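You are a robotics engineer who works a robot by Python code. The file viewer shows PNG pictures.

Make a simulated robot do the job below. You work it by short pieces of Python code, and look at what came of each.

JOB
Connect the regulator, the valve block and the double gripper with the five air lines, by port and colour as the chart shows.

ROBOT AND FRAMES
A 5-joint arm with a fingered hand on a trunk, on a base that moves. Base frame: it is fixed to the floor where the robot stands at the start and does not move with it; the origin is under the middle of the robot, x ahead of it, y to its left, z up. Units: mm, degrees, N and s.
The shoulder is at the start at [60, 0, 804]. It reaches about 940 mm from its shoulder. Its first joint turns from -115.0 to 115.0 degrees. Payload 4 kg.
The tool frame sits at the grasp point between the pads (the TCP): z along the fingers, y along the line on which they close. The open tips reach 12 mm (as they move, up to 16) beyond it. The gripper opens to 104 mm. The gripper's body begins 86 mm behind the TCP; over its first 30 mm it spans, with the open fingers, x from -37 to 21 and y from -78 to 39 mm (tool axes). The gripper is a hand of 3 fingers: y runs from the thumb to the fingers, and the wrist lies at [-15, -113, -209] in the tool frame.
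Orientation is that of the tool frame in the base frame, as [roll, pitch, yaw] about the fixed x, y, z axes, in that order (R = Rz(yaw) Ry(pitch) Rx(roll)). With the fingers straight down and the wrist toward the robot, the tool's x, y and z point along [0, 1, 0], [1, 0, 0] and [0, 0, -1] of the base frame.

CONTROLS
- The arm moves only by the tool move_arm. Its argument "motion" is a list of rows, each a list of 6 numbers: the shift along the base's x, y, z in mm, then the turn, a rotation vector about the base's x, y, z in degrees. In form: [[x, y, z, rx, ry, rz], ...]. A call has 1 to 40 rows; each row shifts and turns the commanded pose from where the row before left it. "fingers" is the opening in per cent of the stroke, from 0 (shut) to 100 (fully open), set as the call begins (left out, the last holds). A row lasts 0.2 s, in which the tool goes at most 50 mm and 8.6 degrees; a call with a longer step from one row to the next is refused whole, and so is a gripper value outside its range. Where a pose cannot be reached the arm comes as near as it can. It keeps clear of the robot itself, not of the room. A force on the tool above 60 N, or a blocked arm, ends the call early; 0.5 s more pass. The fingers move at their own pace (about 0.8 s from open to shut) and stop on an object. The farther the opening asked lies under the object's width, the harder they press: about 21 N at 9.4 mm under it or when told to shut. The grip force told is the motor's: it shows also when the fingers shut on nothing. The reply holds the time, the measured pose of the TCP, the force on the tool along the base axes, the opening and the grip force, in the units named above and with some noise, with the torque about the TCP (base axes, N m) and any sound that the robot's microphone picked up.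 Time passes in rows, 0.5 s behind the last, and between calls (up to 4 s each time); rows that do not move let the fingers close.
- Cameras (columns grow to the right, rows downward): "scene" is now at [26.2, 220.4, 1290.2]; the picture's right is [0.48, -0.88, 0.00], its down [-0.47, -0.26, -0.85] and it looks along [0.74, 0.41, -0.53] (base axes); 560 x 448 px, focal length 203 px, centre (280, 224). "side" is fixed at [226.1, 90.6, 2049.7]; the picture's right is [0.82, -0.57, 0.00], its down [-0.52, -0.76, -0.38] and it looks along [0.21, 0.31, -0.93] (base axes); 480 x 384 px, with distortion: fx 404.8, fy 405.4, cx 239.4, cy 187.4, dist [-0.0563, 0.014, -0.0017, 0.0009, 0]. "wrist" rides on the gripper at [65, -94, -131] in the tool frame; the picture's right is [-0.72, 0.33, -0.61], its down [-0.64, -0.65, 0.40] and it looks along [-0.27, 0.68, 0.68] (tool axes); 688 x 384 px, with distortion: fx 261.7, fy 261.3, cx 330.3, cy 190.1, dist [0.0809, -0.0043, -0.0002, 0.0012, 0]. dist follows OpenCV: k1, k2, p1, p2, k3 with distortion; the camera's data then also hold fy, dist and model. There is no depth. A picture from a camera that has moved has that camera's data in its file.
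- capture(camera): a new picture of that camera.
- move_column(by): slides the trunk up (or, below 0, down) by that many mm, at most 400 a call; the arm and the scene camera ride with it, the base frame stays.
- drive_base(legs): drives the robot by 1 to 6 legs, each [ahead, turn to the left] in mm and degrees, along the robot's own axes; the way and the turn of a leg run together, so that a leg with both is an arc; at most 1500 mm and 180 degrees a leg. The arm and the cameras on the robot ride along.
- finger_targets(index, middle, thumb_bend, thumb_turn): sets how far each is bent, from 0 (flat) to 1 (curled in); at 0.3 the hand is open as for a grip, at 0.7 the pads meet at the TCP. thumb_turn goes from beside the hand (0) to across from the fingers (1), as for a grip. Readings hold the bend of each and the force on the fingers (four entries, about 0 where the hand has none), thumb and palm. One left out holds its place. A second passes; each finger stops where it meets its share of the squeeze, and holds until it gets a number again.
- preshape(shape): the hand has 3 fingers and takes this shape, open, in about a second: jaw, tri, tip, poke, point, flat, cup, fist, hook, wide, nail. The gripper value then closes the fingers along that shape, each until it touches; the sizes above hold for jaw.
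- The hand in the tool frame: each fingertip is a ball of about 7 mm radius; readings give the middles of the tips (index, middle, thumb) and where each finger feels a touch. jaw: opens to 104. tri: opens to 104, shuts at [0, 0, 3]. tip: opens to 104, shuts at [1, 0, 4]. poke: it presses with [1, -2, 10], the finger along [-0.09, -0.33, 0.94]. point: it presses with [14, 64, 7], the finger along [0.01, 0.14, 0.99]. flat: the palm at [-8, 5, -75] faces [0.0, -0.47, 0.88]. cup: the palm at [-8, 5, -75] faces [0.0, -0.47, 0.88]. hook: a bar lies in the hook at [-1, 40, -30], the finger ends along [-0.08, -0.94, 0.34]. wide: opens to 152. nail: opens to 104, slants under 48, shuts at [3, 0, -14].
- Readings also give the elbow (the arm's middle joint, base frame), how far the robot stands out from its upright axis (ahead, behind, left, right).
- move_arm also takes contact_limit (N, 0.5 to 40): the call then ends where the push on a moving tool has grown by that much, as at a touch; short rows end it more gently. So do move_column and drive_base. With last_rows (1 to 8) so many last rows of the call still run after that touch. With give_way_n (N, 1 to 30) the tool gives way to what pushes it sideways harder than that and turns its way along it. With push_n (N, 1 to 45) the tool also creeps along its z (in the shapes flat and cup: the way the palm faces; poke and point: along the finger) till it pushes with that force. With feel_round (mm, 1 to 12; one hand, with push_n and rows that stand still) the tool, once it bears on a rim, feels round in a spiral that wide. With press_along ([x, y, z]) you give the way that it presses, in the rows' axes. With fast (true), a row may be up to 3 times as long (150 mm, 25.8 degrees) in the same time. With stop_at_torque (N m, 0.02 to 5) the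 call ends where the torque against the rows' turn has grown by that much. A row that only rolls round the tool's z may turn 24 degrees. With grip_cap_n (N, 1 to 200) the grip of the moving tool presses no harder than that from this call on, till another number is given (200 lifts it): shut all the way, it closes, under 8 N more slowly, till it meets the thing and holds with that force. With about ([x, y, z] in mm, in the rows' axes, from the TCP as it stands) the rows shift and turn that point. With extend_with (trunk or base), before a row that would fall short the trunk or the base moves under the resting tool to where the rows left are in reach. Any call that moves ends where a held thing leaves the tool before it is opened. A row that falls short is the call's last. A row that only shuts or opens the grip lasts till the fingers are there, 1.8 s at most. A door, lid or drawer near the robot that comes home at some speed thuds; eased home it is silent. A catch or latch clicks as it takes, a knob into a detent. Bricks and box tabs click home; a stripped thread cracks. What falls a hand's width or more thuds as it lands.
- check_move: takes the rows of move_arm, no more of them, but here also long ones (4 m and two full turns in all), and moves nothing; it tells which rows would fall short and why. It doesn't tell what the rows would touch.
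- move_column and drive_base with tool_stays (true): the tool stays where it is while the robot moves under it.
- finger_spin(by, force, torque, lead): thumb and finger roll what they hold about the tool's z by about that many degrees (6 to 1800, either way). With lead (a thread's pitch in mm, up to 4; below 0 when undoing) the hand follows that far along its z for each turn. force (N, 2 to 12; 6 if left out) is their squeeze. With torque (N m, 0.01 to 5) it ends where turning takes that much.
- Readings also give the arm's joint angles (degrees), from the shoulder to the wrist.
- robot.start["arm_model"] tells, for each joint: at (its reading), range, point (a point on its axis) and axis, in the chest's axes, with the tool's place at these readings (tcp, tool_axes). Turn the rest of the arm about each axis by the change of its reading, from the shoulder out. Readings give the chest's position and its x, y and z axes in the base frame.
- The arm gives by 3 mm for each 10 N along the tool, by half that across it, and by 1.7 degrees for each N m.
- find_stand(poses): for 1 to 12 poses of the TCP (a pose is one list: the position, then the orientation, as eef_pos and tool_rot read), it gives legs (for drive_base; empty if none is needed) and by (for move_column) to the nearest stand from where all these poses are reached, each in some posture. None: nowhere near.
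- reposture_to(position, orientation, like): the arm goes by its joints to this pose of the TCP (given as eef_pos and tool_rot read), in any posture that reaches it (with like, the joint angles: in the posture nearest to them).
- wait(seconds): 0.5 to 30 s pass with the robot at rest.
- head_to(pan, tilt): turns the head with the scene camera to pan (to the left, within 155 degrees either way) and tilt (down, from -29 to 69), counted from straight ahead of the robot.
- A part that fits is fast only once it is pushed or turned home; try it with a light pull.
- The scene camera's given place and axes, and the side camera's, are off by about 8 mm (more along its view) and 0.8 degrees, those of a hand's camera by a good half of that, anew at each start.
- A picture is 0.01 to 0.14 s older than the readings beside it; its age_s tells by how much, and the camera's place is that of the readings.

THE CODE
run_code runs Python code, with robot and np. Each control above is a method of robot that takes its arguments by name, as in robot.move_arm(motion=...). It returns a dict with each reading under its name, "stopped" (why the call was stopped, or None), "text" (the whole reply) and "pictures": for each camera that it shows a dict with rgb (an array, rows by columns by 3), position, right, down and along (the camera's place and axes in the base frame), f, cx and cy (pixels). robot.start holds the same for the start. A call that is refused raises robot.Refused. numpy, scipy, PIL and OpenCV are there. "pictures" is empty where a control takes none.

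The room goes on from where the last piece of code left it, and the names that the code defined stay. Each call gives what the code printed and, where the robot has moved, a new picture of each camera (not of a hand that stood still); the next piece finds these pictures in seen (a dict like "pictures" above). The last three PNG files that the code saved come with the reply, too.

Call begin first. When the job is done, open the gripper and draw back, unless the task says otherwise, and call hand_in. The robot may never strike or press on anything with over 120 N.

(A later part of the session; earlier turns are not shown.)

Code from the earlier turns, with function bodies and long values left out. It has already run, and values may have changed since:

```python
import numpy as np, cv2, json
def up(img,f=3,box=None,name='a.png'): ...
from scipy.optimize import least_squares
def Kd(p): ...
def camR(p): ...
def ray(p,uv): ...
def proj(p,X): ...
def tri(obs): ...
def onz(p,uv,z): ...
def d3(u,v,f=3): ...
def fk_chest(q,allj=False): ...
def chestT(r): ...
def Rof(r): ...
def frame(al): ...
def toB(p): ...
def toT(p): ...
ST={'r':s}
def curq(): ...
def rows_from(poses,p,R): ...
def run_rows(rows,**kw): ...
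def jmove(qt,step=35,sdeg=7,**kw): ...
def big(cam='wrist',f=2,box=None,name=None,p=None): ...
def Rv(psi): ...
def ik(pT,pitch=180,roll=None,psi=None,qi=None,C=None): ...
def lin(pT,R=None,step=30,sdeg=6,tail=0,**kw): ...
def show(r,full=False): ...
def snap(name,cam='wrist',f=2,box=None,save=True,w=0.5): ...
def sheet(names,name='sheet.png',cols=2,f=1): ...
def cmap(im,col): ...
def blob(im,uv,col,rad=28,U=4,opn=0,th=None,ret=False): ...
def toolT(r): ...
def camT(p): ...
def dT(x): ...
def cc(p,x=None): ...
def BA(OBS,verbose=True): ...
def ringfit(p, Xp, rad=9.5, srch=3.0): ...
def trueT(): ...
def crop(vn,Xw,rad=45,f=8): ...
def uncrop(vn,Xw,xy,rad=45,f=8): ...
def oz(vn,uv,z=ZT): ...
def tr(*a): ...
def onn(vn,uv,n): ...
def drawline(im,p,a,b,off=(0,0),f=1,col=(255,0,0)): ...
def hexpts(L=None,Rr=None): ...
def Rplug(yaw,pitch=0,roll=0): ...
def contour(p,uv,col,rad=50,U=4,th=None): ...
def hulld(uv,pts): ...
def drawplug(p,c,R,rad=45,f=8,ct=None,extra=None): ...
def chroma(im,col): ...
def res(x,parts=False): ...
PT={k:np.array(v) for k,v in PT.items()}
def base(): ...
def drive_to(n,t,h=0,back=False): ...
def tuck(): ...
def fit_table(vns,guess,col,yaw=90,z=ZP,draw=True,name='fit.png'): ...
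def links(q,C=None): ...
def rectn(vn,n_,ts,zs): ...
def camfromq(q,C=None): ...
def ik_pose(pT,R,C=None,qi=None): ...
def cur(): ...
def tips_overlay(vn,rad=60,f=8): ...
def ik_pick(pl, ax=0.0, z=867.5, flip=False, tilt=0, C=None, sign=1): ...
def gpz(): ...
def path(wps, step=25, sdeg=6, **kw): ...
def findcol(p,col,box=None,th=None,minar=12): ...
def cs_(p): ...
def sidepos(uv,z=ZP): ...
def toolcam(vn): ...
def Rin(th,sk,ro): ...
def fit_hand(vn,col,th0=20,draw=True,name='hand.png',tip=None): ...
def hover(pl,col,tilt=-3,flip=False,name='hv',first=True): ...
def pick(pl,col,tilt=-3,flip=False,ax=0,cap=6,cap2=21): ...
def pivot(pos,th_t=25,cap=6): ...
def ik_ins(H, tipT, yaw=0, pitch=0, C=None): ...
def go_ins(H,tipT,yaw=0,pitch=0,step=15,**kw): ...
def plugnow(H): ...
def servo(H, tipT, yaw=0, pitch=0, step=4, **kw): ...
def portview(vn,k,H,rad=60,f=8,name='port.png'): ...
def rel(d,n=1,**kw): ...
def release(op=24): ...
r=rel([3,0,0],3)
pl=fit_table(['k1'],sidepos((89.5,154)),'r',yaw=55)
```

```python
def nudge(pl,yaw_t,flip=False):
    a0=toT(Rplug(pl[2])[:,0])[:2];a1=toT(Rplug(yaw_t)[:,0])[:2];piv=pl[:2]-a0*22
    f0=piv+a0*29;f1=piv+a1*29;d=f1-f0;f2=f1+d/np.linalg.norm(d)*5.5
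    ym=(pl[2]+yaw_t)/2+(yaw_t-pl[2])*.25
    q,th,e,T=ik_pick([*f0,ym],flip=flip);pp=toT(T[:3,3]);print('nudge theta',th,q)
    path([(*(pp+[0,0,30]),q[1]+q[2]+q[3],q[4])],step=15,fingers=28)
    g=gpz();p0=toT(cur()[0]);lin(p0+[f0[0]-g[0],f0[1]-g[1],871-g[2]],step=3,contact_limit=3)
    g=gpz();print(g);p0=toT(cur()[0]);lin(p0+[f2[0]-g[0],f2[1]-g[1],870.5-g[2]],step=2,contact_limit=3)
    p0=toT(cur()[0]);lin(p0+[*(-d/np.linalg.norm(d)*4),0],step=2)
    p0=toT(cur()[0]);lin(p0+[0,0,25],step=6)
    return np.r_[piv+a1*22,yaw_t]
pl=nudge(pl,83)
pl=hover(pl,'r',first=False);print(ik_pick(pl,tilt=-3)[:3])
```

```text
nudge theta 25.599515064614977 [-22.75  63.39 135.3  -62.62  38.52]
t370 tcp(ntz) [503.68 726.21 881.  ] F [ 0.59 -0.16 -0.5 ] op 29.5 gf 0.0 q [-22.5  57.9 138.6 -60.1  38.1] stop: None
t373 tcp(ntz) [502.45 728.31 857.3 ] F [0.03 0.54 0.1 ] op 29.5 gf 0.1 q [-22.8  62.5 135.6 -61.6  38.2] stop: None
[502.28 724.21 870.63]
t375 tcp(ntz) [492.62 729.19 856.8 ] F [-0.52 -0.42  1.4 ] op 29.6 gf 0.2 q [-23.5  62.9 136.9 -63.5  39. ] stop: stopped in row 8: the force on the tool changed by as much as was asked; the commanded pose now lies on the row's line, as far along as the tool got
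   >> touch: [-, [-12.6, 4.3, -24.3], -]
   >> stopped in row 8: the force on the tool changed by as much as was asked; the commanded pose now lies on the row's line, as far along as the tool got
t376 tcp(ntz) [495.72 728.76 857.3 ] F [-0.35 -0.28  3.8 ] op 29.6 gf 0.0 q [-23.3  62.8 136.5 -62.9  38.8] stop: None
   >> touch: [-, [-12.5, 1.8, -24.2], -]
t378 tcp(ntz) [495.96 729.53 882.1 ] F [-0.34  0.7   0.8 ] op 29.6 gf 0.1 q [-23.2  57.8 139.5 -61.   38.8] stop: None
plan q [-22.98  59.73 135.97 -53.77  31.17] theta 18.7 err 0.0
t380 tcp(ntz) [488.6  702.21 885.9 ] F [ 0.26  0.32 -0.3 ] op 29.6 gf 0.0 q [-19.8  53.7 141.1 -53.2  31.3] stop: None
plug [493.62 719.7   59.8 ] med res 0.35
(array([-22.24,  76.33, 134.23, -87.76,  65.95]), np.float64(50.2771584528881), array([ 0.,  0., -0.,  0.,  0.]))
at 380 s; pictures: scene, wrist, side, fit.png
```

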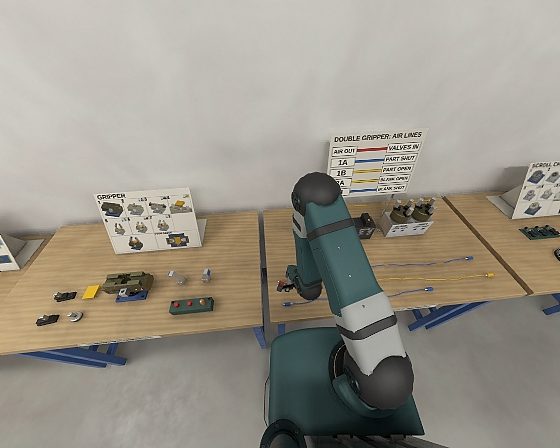

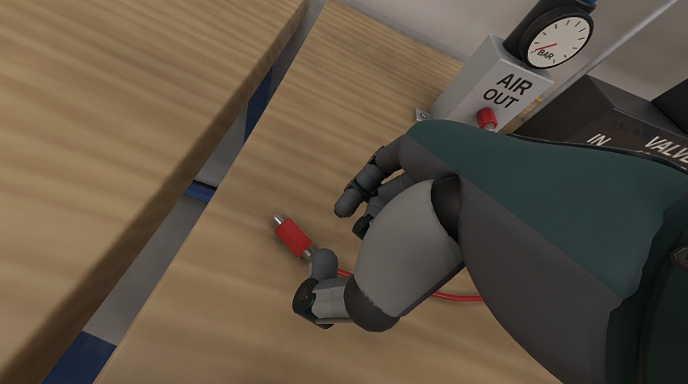

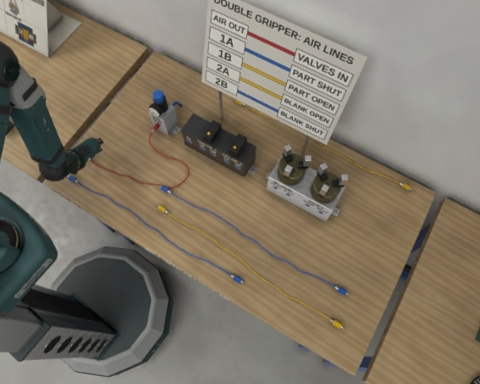

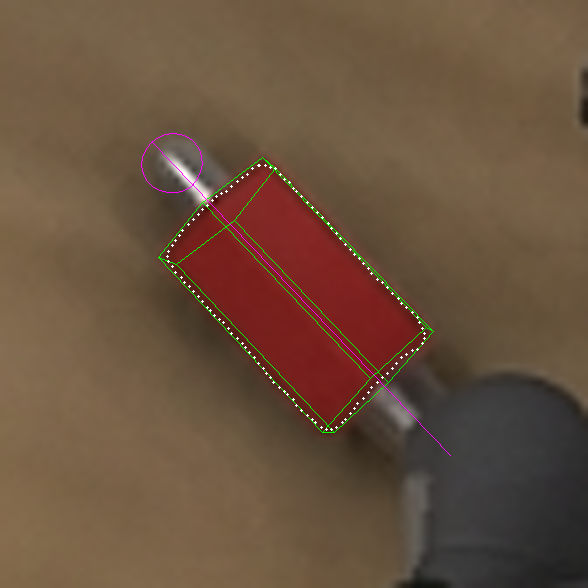

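```python
wrap=lambda x:float((x+180)%360-180)
def turn_to(h,tol=1.0):
    for i in range(3):
        d=wrap(h-base()[2])
        if abs(d)<tol: break
        r=robot.drive_base(legs=[[0,d]]);ST['r']=r
        if r['stopped']: print('STOP',r['stopped']);return False
    return True
def go_pt(n,t,back=None):
    b=base();d=np.array([n,t])-b[:2];a=np.degrees(np.arctan2(d[1],d[0]));L=np.linalg.norm(d)
    if back is None: back=abs(wrap(a-b[2]))>100
    if back: a+=180;L=-L
    if not turn_to(a): return False
    r=robot.drive_base(legs=[[float(L),0]]);ST['r']=r
    if r['stopped']: print('STOP',r['stopped']);return False
    return True
def stand(n,t,h=0,via=None):
    via=min(n,20) if via is None else via
    ok=go_pt(via,t) and turn_to(h)
    if ok and abs(n-base()[0])>4:
        r=robot.drive_base(legs=[[float((n-base()[0])/np.cos(np.radians(h))),0]]);ST['r']=r
        if r['stopped']: print('STOP',r['stopped'])
    print('base',base())
path([(520,680,1050,165,20)]);jmove([0,15,115,50,0]);print(links(curq()))
show(robot.move_column(by=-130))
ST['r']=robot.drive_base(legs=[[-50,0]])
stand(45,745)
print(ik_pick(pl,tilt=-3)[:3])
```

```text
t382 tcp(ntz) [ 519.64  678.5  1051.9 ] F [-0.19  0.31  0.1 ] op 29.6 gf 0.1 q [-16.3  19.7 129.6  16.2  19.6] stop: None
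t383 tcp(ntz) [ 518.78  555.56 1146.8 ] F [-0.11  0.49  0.9 ] op 29.6 gf 0.0 q [  0.5  14.7 115.7  49.6  -0.3] stop: None
{'sh': array([ 137.6 ,  579.58, 1265.49]), 'el': array([ 259.3 ,  566.76, 1584.23]), 'wr': array([ 551.84,  535.85, 1382.84]), 'cam': array([ 528.39,  619.2 , 1308.83]), 'tcp': array([ 518.19,  554.3 , 1147.51])}
t386 tcp(ntz) [ 519.32  555.53 1018.9 ] F [-0.12 -0.5  -0.2 ] op 29.6 gf 0.1 q [  0.4  14.7 115.4  49.8  -0.2] stop: None
base [  44.75  745.36    0.96 1135.4 ]
(array([  9.03,  31.12, 145.46, -33.89,  28.11]), np.float64(16.61558105818742), array([-0., -0., -0., -0., -0.]))
at 398 s; pictures: scene, wrist, side
```

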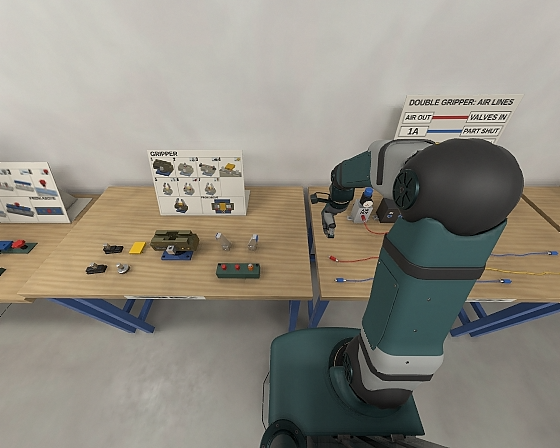

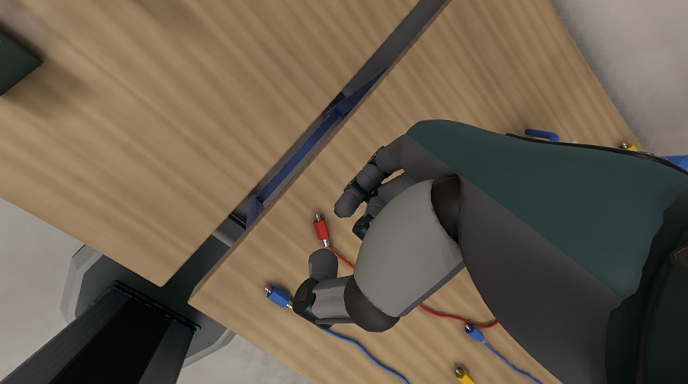

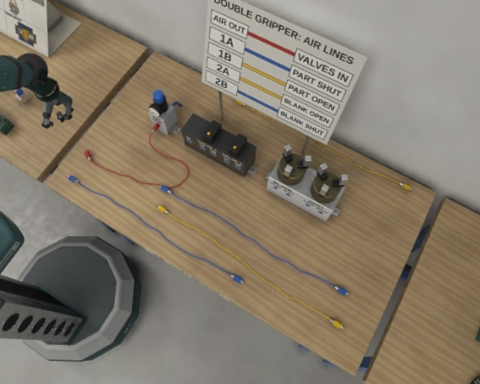

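```python
show(robot.move_column(by=120))
pl=hover(pl,'r')
ok=pick(pl,'r')
if ok: H=fit_hand('pk2','r',th0=15)
```

```text
t400 tcp(ntz) [ 487.4   766.25 1136.8 ] F [ 0.69 -0.65  0.9 ] op 29.6 gf 0.0 q [  0.5  14.9 115.5  49.6  -0.3] stop: None
plan q [  9.31  56.96 134.96 -49.09  27.74] theta 16.4 err 0.0
t403 tcp(ntz) [483.3  702.66 934.7 ] F [-1.62  0.3  -0.4 ] op 29.6 gf 0.0 q [ 12.4  39.7 144.5 -41.5  27.7] stop: None
t405 tcp(ntz) [484.88 702.26 883.5 ] F [ 0.44 -0.97  0.1 ] op 29.6 gf 0.0 q [ 12.4  50.8 139.7 -47.8  27.6] stop: None
plug [491.85 720.05  59.47] med res 0.22
theta 16.7 err 0.0
t408 tcp(ntz) [494.43 720.44 871.1 ] F [0.47 0.55 0.2 ] op 29.6 gf 0.1 q [  9.3  53.2 137.2 -47.7  28.4] stop: None
t409 tcp(ntz) [492.32 723.27 863.2 ] F [-0.01  0.45 -0.1 ] op 29.6 gf 0.0 q [  9.   54.8 136.9 -48.9  28.7] stop: None
t412 tcp(ntz) [493.4  724.43 854.2 ] F [ 0.13 -1.16  0.7 ] op 29.6 gf 0.1 q [  9.   56.5 135.7 -49.4  28.6] stop: stopped in row 9: the force on the tool changed by as much as was asked; the commanded pose now lies on the row's line, as far along as the tool got
   >> touch: [-, [-10.0, 4.6, -23.1], -]
   >> stopped in row 9: the force on the tool changed by as much as was asked; the commanded pose now lies on the row's line, as far along as the tool got
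touch at [491.86 721.23 868.37] xy err [0.01 1.18]
t414 tcp(ntz) [493.22 724.51 853.8 ] F [-0.11  0.49  3.4 ] op 9.6 gf 5.6 q [  9.   56.6 135.6 -49.5  28.6] stop: None
   >> mean force: [-0.4, -0.04, 3.83]
   >> touch: [[3.4, 6.8, -12.8], -, [3.6, -9.5, -11.7]]
[491.61 721.26 867.89]
t415 tcp(ntz) [493.59 722.91 862.1 ] F [-0.17 -0.14 -0.7 ] op 9.3 gf 6.0 q [  9.   55.  136.6 -48.8  28.6] stop: None
   >> touch: [[2.0, 6.4, -9.8], -, [3.9, -9.9, -10.9]]
t416 tcp(ntz) [493.32 723.04 861.8 ] F [ 0.05 -0.13 -0.5 ] op 7.8 gf 20.4 q [  9.   55.  136.6 -48.8  28.6] stop: None
   >> mean force: [-0.06, -0.29, -0.08]
   >> touch: [[3.1, 5.2, -8.2], -, [5.4, -9.6, -9.4]]
t417 tcp(ntz) [492.94 724.86 883.5 ] F [ 0.87 -0.51  0.1 ] op 7.1 gf 20.5 q [  8.9  50.8 138.8 -46.8  28.7] stop: None
   >> touch: [[2.3, 4.7, -9.6], -, [5.3, -9.0, -9.7]]
[18.8, 0.1, 0.0, 0.0, 18.1, 0.1]
in hand: c [  0.25  -2.09 -10.82] theta 10.6 skew -0.6 roll 7 tip [21.63 -2.34 -6.83] cost 4.25
at 417 s; pictures: scene, wrist, side, fit.png, tips.png, hand.png
```

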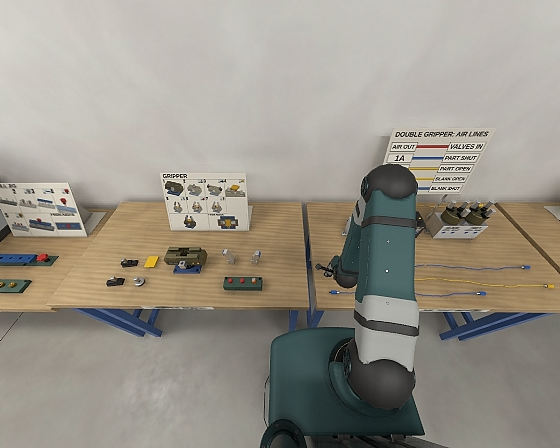

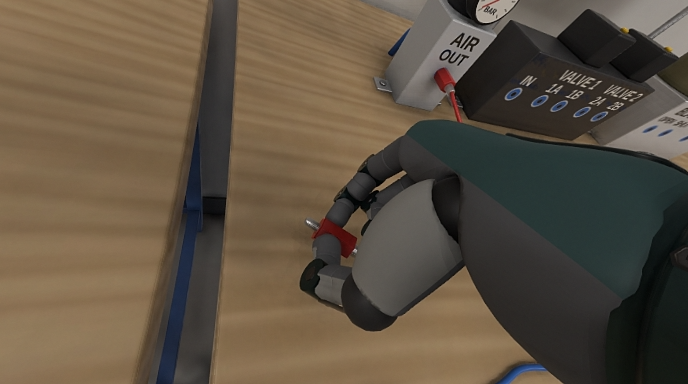

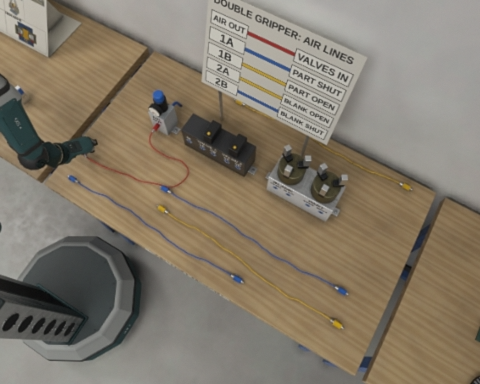

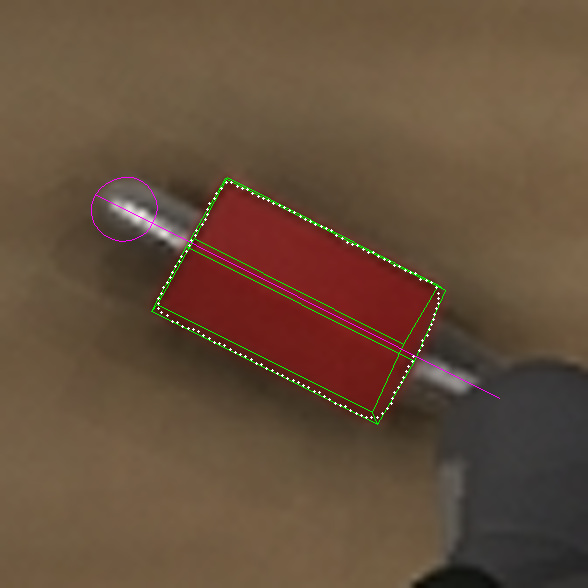

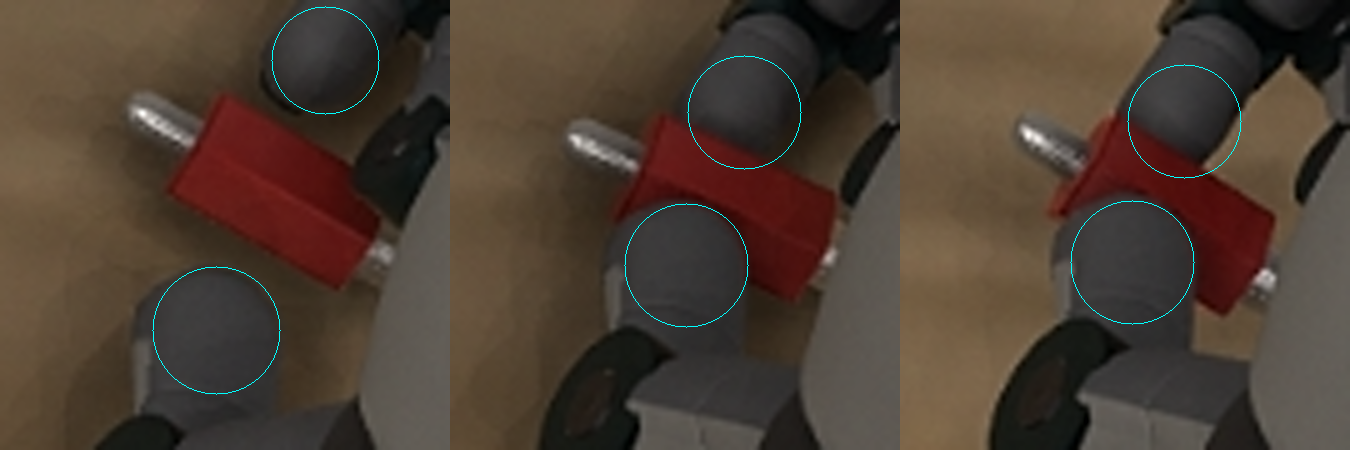

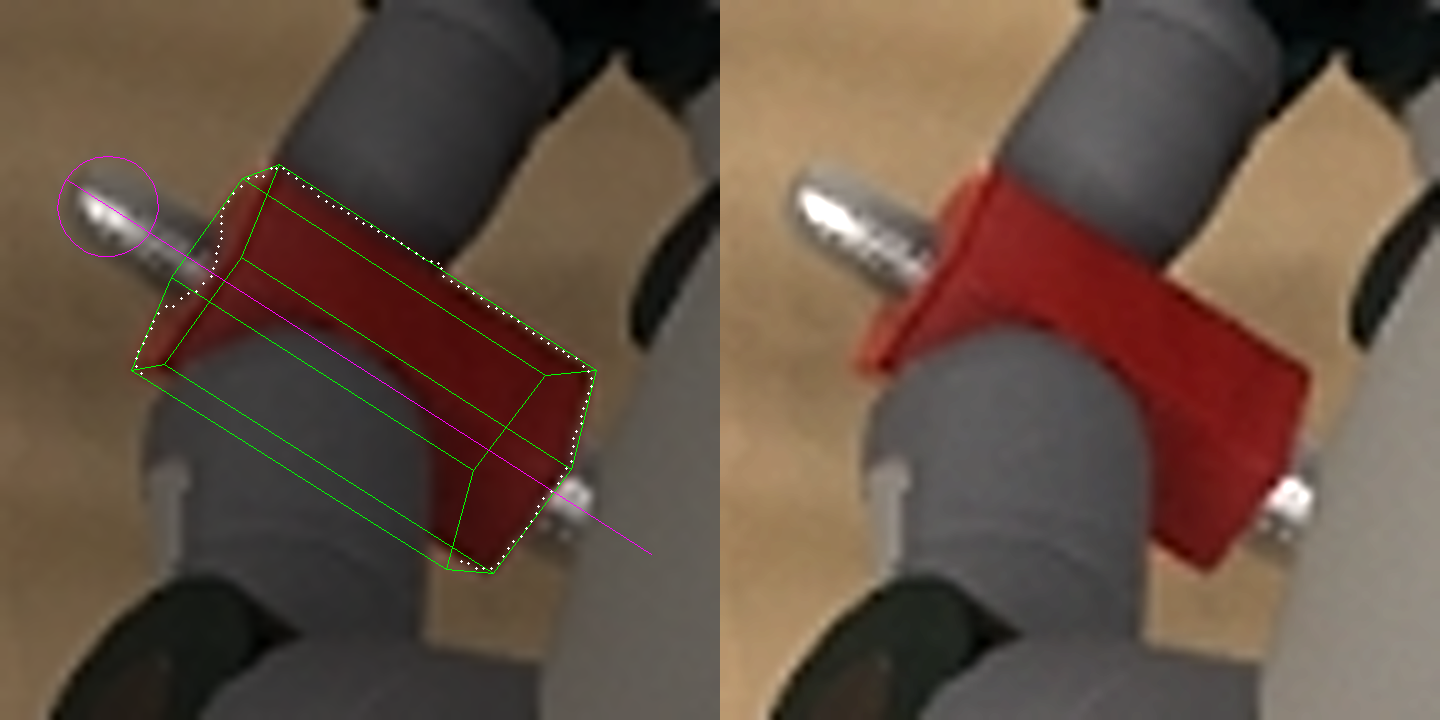

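```python
def yaw_for(pos,th_t,flip=None,tilt=0):
    flip=abs(curq()[4])>100 if flip is None else flip
    y0=np.degrees(np.arctan2(pos[1]-base()[1],pos[0]-base()[0]-60))+(90 if not flip else -90)
    return least_squares(lambda y:ik_pick([pos[0],pos[1],y[0]],flip=flip,tilt=tilt)[1]-th_t,[y0],diff_step=1e-3).x[0]
def putdown(pos,th_t=3,flip=None):
    flip=abs(curq()[4])>100 if flip is None else flip
    y=yaw_for(pos,th_t,flip);q,th,e,T=ik_pick([pos[0],pos[1],y],flip=flip);pp=toT(T[:3,3]);print('yaw',y,q,th,e)
    path([(*(pp+[0,0,28]),q[1]+q[2]+q[3],q[4])],step=12)
    lin(pp+[0,0,10],R=T[:3,:3],step=4,contact_limit=3)
    r=show(robot.move_arm(motion=[[0,0,-1.0,0,0,0]]*13,contact_limit=2.5,fingers=0,grip_cap_n=6));print(gpz())
    r=show(robot.move_arm(motion=[[0]*6]*3,fingers=28))
    r=show(robot.move_arm(motion=[[0,0,6,0,0,0]]*4))
    return np.array([pos[0],pos[1],y])
pl=putdown([500,735],3)
pl=hover(pl,'r',first=False)
r=show(robot.finger_targets(middle=1.0));print(r['fingertips'],r['bend'],r['shape'])
print(ik_pick(pl,tilt=-3)[:3])
```

```text
yaw 81.2049388395271 [  5.79  55.56 133.49 -46.16   4.97] 3.000000000270885 [ 0.  0.  0.  0. -0.]
t418 tcp(ntz) [500.45 731.87 880.  ] F [ 0.2  -0.75 -1.  ] op 7.1 gf 21.0 q [  5.9  50.  136.6 -43.9   4.8] stop: None
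   >> touch: [[3.6, 4.8, -9.5], -, [5.3, -8.9, -9.9]]
t420 tcp(ntz) [500.76 732.06 864.8 ] F [-0.58 -0.06  0.6 ] op 7.0 gf 20.9 q [  5.8  53.2 134.8 -44.8   5. ] stop: None
   >> touch: [[0.7, 5.0, -9.3], -, [3.0, -9.3, -11.4]]
t422 tcp(ntz) [499.79 732.83 859.1 ] F [-0.56 -0.51  1.1 ] op 8.0 gf 6.5 q [  5.8  54.2 134.3 -45.4   5. ] stop: stopped in row 7: the force on the tool changed by as much as was asked; the commanded pose now lies on the row's line, as far along as the tool got
   >> touch: [[1.5, 4.0, -9.1], -, [2.5, -9.3, -11.0]]
   >> stopped in row 7: the force on the tool changed by as much as was asked; the commanded pose now lies on the row's line, as far along as the tool got
[499.72 734.39 873.51]
t423 tcp(ntz) [499.88 732.79 858.9 ] F [-0.45 -0.01  0.8 ] op 28.7 gf 0.3 q [  5.8  54.3 134.2 -45.4   5. ] stop: None
   >> mean force: [-0.1, 0.01, 0.17]
t424 tcp(ntz) [501.95 733.71 881.  ] F [-0.17 -0.14 -1.2 ] op 28.7 gf 0.0 q [  5.7  49.6 136.5 -43.1   5.1] stop: None
plan q [  5.78  54.37 132.48 -40.95   4.98] theta 2.8 err 0.0
t426 tcp(ntz) [497.59 711.73 885.2 ] F [-0.87  0.51  0.2 ] op 28.7 gf 0.0 q [  8.9  47.8 135.9 -37.5   5.2] stop: None
plug [496.11 731.97  77.74] med res 0.33
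t427 tcp(ntz) [497.73 711.55 885.1 ] F [0.57 0.29 0.2 ] op 29.5 gf 0.0 q [  8.9  47.8 135.9 -37.5   5.2] stop: None
   >> mean force: [0.15, -0.06, -0.2]
[[1.6, 22.3, -14.1], [-10.1, -3.7, -53.3], [1.1, -23.2, -14.3]] [0.7, 0.97, 0.5, 1.0] fingers
(array([  6.5 ,  54.6 , 133.24, -42.11,   8.43]), np.float64(4.750329367489939), array([ 0., -0.,  0., -0.,  0.]))
at 427 s; pictures: scene, wrist, side, fit.png
```

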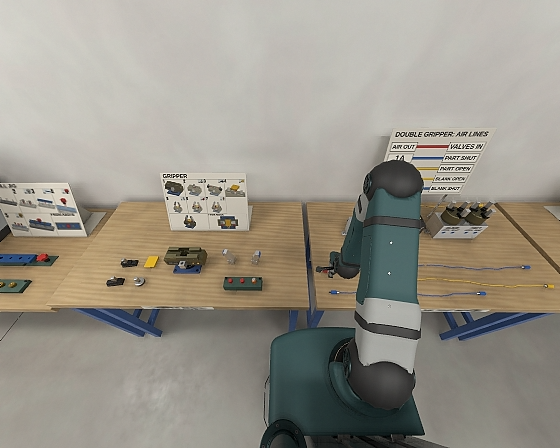

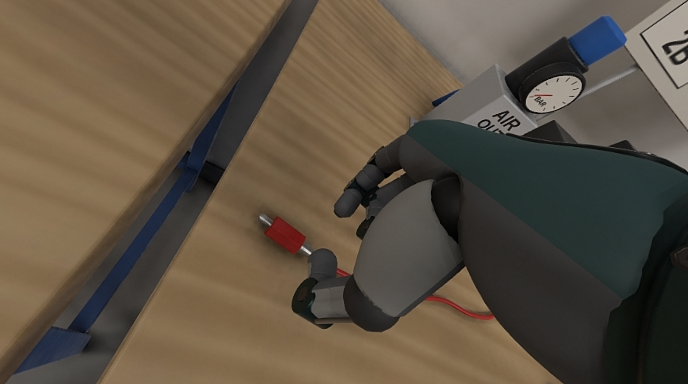

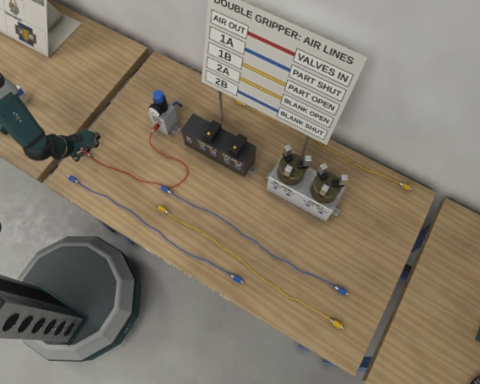

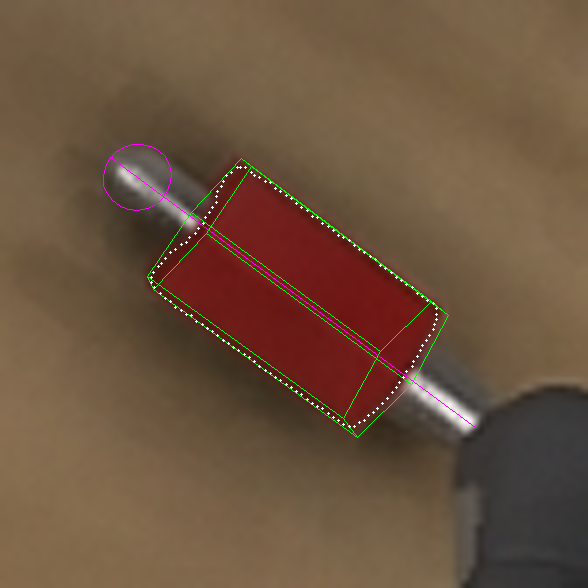

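```python
r=show(robot.move_arm(motion=[[0]*6]*2,fingers=27));print(r['shape'],r['fingertips'])
assert r['shape']=='nail'
ok=pick(pl,'r',ax=1.5)
if ok: H=fit_hand('pk2','r',th0=5)
```

```text
t428 tcp(ntz) [497.73 711.55 885.1 ] F [-0.04 -0.09  0.1 ] op 28.1 gf 0.1 q [  8.9  47.8 135.9 -37.5   5.2] stop: None
   >> mean force: [0.28, 0.18, -0.33]
nail [[2.1, 21.8, -14.1], [-8.8, -4.1, -46.9], [1.1, -23.2, -14.3]]
theta 4.6 err 0.0
t429 tcp(ntz) [494.14 729.15 871.1 ] F [0.39 0.37 0.8 ] op 27.8 gf 0.1 q [  6.6  51.  135.6 -40.9   8.2] stop: None
t430 tcp(ntz) [496.55 729.37 864.3 ] F [-0.05  0.13  0.  ] op 27.8 gf 0.1 q [  6.7  52.3 134.7 -41.3   8.1] stop: None
t433 tcp(ntz) [496.56 728.92 854.5 ] F [ 0.24 -0.44  0.2 ] op 28.2 gf 0.1 q [  6.6  54.4 133.7 -42.5   8.1] stop: stopped in row 11: the force on the tool changed by as much as was asked; the commanded pose now lies on the row's line, as far along as the tool got
   >> touch: [[2.1, 21.9, -7.2], -, -]
   >> stopped in row 11: the force on the tool changed by as much as was asked; the commanded pose now lies on the row's line, as far along as the tool got
touch at [497.37 730.38 869.79] xy err [ 1.57 -0.13]
t435 tcp(ntz) [494.61 729.93 854.1 ] F [-0.4  -0.15  2.9 ] op 10.2 gf 6.1 q [  6.6  54.5 133.8 -42.7   8.2] stop: None
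   >> mean force: [-0.39, -0.79, 2.85]
   >> touch: [[4.1, 8.3, -13.7], -, [3.7, -8.9, -13.0]]
[495.43 730.62 867.72]
t436 tcp(ntz) [494.47 729.88 862.  ] F [ 0.37 -0.39  0.7 ] op 10.0 gf 6.1 q [  6.5  52.9 134.6 -41.9   8.2] stop: None
   >> touch: [[2.8, 6.0, -15.6], -, [3.2, -8.8, -13.1]]
t437 tcp(ntz) [494.38 729.92 861.8 ] F [ 0.78 -0.69 -0.4 ] op 7.3 gf 20.9 q [  6.5  52.9 134.6 -41.9   8.2] stop: None
   >> mean force: [-0.14, -0.17, -0.06]
   >> touch: [[4.5, 5.8, -14.8], -, [1.9, -7.4, -13.5]]
t438 tcp(ntz) [493.96 727.8  883.  ] F [ 1.19  0.67 -0.9 ] op 7.4 gf 21.0 q [  6.7  48.6 136.7 -39.7   8.1] stop: None
   >> touch: [[3.8, 6.2, -14.9], -, [2.1, -8.2, -14.1]]
[18.0, 0.0, 0.0, 0.0, 17.8, 0.1]
in hand: c [  5.71  -3.14 -14.28] theta 5.4 skew -6.3 roll 45 tip [ 27.23  -5.53 -12.22] cost 5.53
at 439 s; pictures: scene, wrist, side, tips.png, hand.png
```

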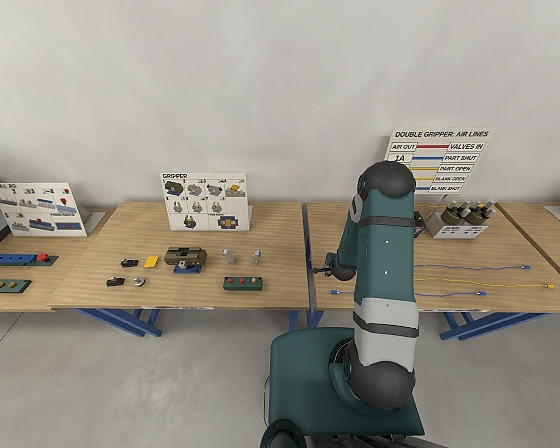

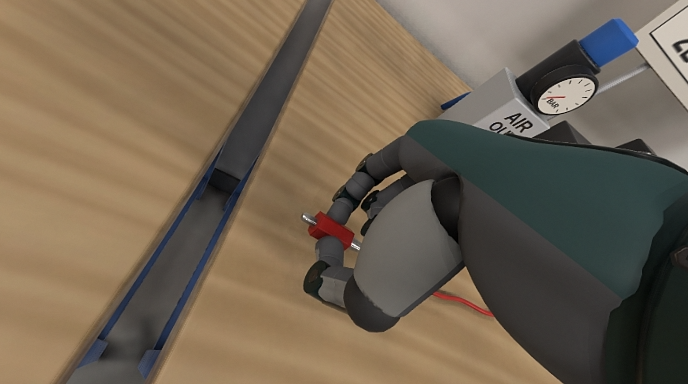

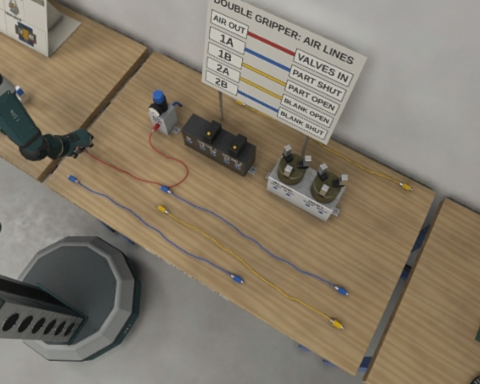

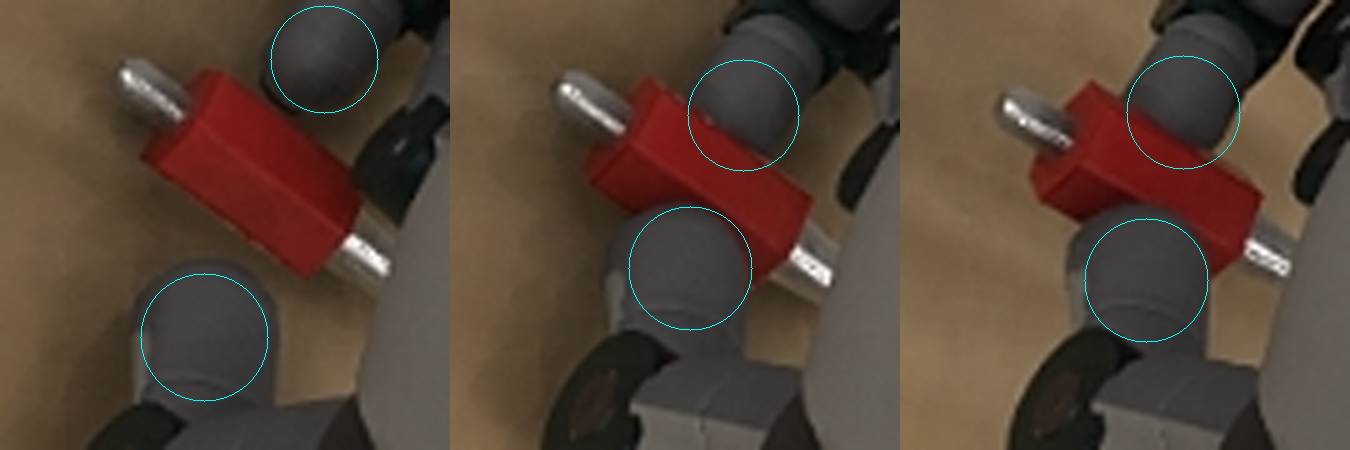

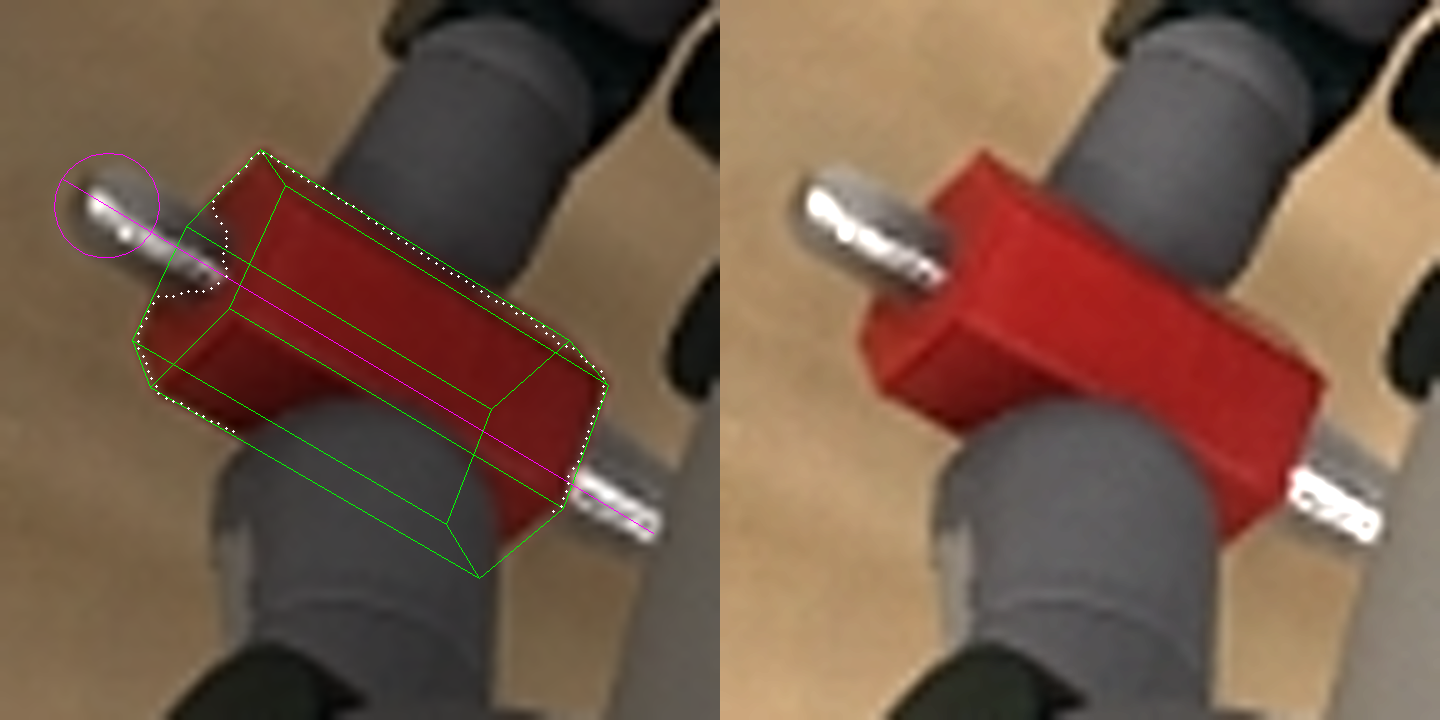

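```python
pivot([510,740],th_t=28,cap=5)
H=fit_hand('pv1','r',th0=15)
q,e,T=ik_ins(H,PT['IN']+[10,0,0]);print(q,e,links(q),toT(T[:3,1]))
path([(540,740,1000,150,40)],step=15)
go_ins(H,PT['IN']+[-130,150,130],step=15)
snap('sd','side',f=4,box=(40,60,310,260))
```

```text
yaw [52.5] [  6.54  62.06 134.27 -61.49  41.46] 28.000000003543782 [ 0. -0.  0. -0.  0.]
t441 tcp(ntz) [517.29 743.4  881.8 ] F [ 0.44  0.24 -0.4 ] op 7.3 gf 20.9 q [  6.5  56.2 137.6 -58.7  41.7] stop: None
   >> touch: [[3.8, 5.7, -14.7], -, [2.8, -9.1, -14.1]]
t442 tcp(ntz) [511.7  743.21 862.  ] F [-0.02 -0.76  0.  ] op 7.3 gf 21.0 q [  6.6  60.2 135.8 -61.   41.6] stop: None
   >> touch: [[4.5, 6.4, -14.6], -, [3.3, -9.0, -14.0]]
t445 tcp(ntz) [511.78 742.18 855.3 ] F [0.28 1.08 2.  ] op 7.7 gf 5.2 q [  6.6  61.7 134.8 -61.5  41.5] stop: stopped in row 10: the force on the tool changed by as much as was asked; the commanded pose now lies on the row's line, as far along as the tool got
   >> touch: [[3.8, 6.1, -14.2], -, [4.0, -8.1, -13.8]]
   >> stopped in row 10: the force on the tool changed by as much as was asked; the commanded pose now lies on the row's line, as far along as the tool got
[508.55 740.04 868.38]
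t445 tcp(ntz) [512.1  742.15 855.2 ] F [ 1.55 -0.71  2.  ] op 6.6 gf 20.7 q [  6.6  61.7 134.8 -61.5  41.5] stop: None
   >> mean force: [-0.23, 0.69, 1.51]
   >> touch: [[2.8, 5.9, -13.7], -, [2.2, -7.9, -15.6]]
t447 tcp(ntz) [511.99 742.64 888.6 ] F [-0.36 -0.06 -0.3 ] op 6.3 gf 20.9 q [  6.5  54.7 138.9 -58.6  41.6] stop: None
   >> touch: [[2.7, 5.9, -14.0], -, [1.9, -8.5, -14.4]]
[20.0, 0.1, 0.0, 0.1, 20.0, 0.1]
in hand: c [  5.76  -2.4  -14.79] theta 13.9 skew -6.3 roll 38 tip [26.74 -4.79 -9.58] cost 4.38
[31.89 67.5  67.19 36.91 72.31] 0.004891768173798106 {'sh': array([ 103.02,  748.48, 1255.99]), 'el': array([ 384.24,  579.96, 1351.22]), 'wr': array([ 623.  ,  436.98, 1128.35]), 'cam': array([ 717.35,  444.17, 1064.96]), 'tcp': array([675.17, 450.28, 896.08])} [-0.11 -0.82 -0.56]
t449 tcp(ntz) [541.43 738.7  999.2 ] F [-0.58  1.14 -0.6 ] op 6.3 gf 21.2 q [  6.6  27.7 135.1 -12.9  39.7] stop: None
   >> touch: [[2.7, 6.0, -14.0], -, [2.8, -7.2, -15.1]]
t453 tcp(ntz) [ 538.65  602.44 1027.8 ] F [ 0.52  0.64 -0.1 ] op 6.3 gf 21.4 q [ 24.2  28.1 119.1  25.3  80. ] stop: None
   >> touch: [[2.1, 6.1, -13.9], -, [3.1, -8.6, -14.5]]
at 453 s; pictures: scene, wrist, side, hand.png, sd.png
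```

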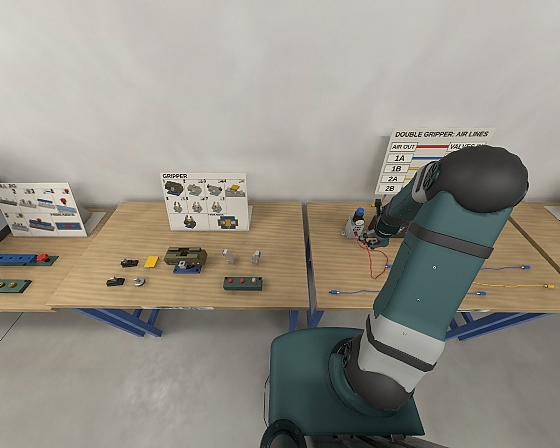

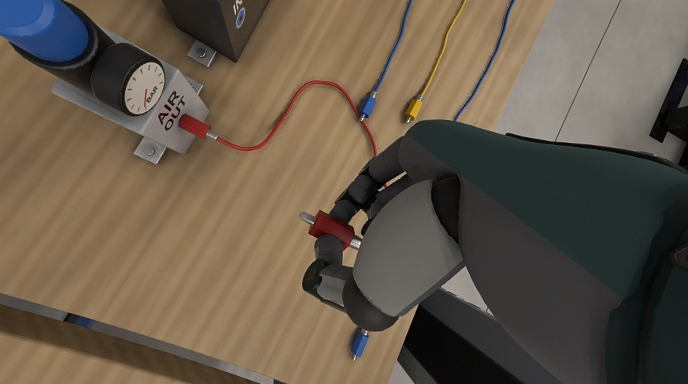

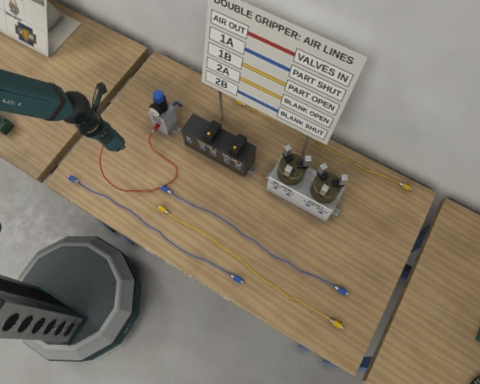

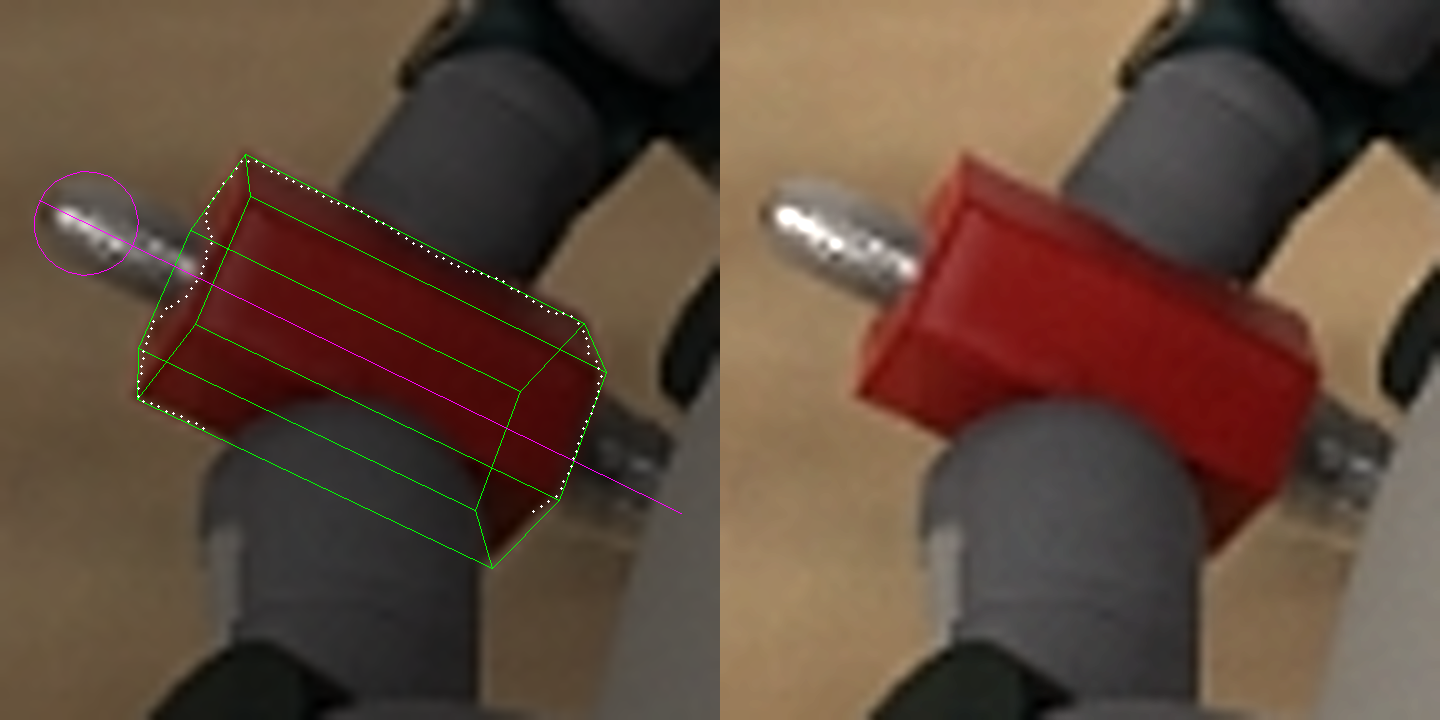

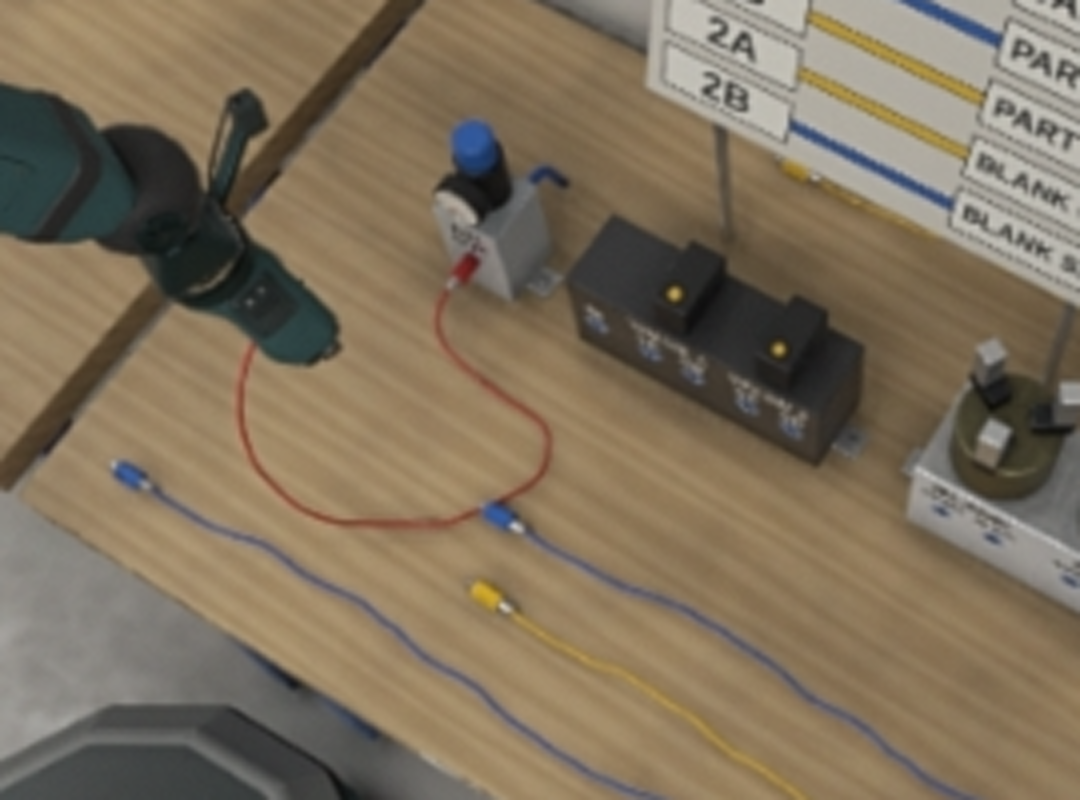

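```python
def approach(k,col,via=True,th0=15):
    global H
    if via: go_ins(H,PT[k]-[75,0,-25])
    go_ins(H,PT[k]-[32,0,0],step=8,contact_limit=3)
    snap('j0',save=False);H=fit_hand('j0',col,th0=th0,draw=False);print(plugnow(H))
    servo(H,PT[k]-[22,0,0],contact_limit=3)
    snap('j1',save=False);H=fit_hand('j1',col,th0=th0);print(plugnow(H));portview('j1',k,H,rad=50,f=7)
    uv,d,c,_=ringfit(cc('j1'),toB(PT[k]),srch=4.5);print('ring offset t,z',d,c)
go_ins(H,PT['IN']+[-110,60,70],step=15)
approach('IN','r')
```

```text
t455 tcp(ntz) [556.57 507.96 965.  ] F [-0.37 -1.04 -0.1 ] op 6.3 gf 20.6 q [ 33.1  42.2 106.6  22.4  71.3] stop: None
   >> touch: [[2.8, 5.1, -13.9], -, [3.1, -7.9, -15.7]]
t457 tcp(ntz) [588.74 449.3  922.4 ] F [ 0.05 -0.13  0.6 ] op 6.3 gf 20.8 q [36.4 54.3 90.8 26.  67.8] stop: None
   >> touch: [[3.3, 6.3, -14.2], -, [2.9, -7.9, -14.5]]
t460 tcp(ntz) [635.79 448.72 895.4 ] F [-0.55  0.25  0.  ] op 6.4 gf 21.8 q [34.  62.5 78.5 30.2 70.2] stop: None
   >> touch: [[2.7, 6.5, -13.8], -, [3.5, -8.1, -16.2]]
in hand: c [  7.08  -5.04 -18.39] theta 15.8 skew -4.5 roll 6 tip [ 27.95  -6.74 -12.5 ] cost 15.33
(array([659.03, 441.31, 912.13]), array([-0.55,  2.31]))
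t461 tcp(ntz) [644.68 450.36 890.3 ] F [ 0.33 -0.48 -0.1 ] op 6.7 gf 21.1 q [33.4 63.  78.8 27.1 70.4] stop: None
   >> touch: [[4.0, 6.9, -14.2], -, [3.0, -7.6, -15.3]]
  tip [667.4  442.8  909.32] [-0.07  0.27]
in hand: c [  5.87  -2.43 -14.87] theta 20.9 skew 0.4 roll 34 tip [26.2  -2.29 -7.13] cost 4.66
(array([666.66, 441.88, 902.09]), array([-1.4 ,  7.17]))
ring offset t,z [ 3.81 -2.13] 1.2049720287322998
at 462 s; pictures: scene, wrist, side, hand.png, port.png
```

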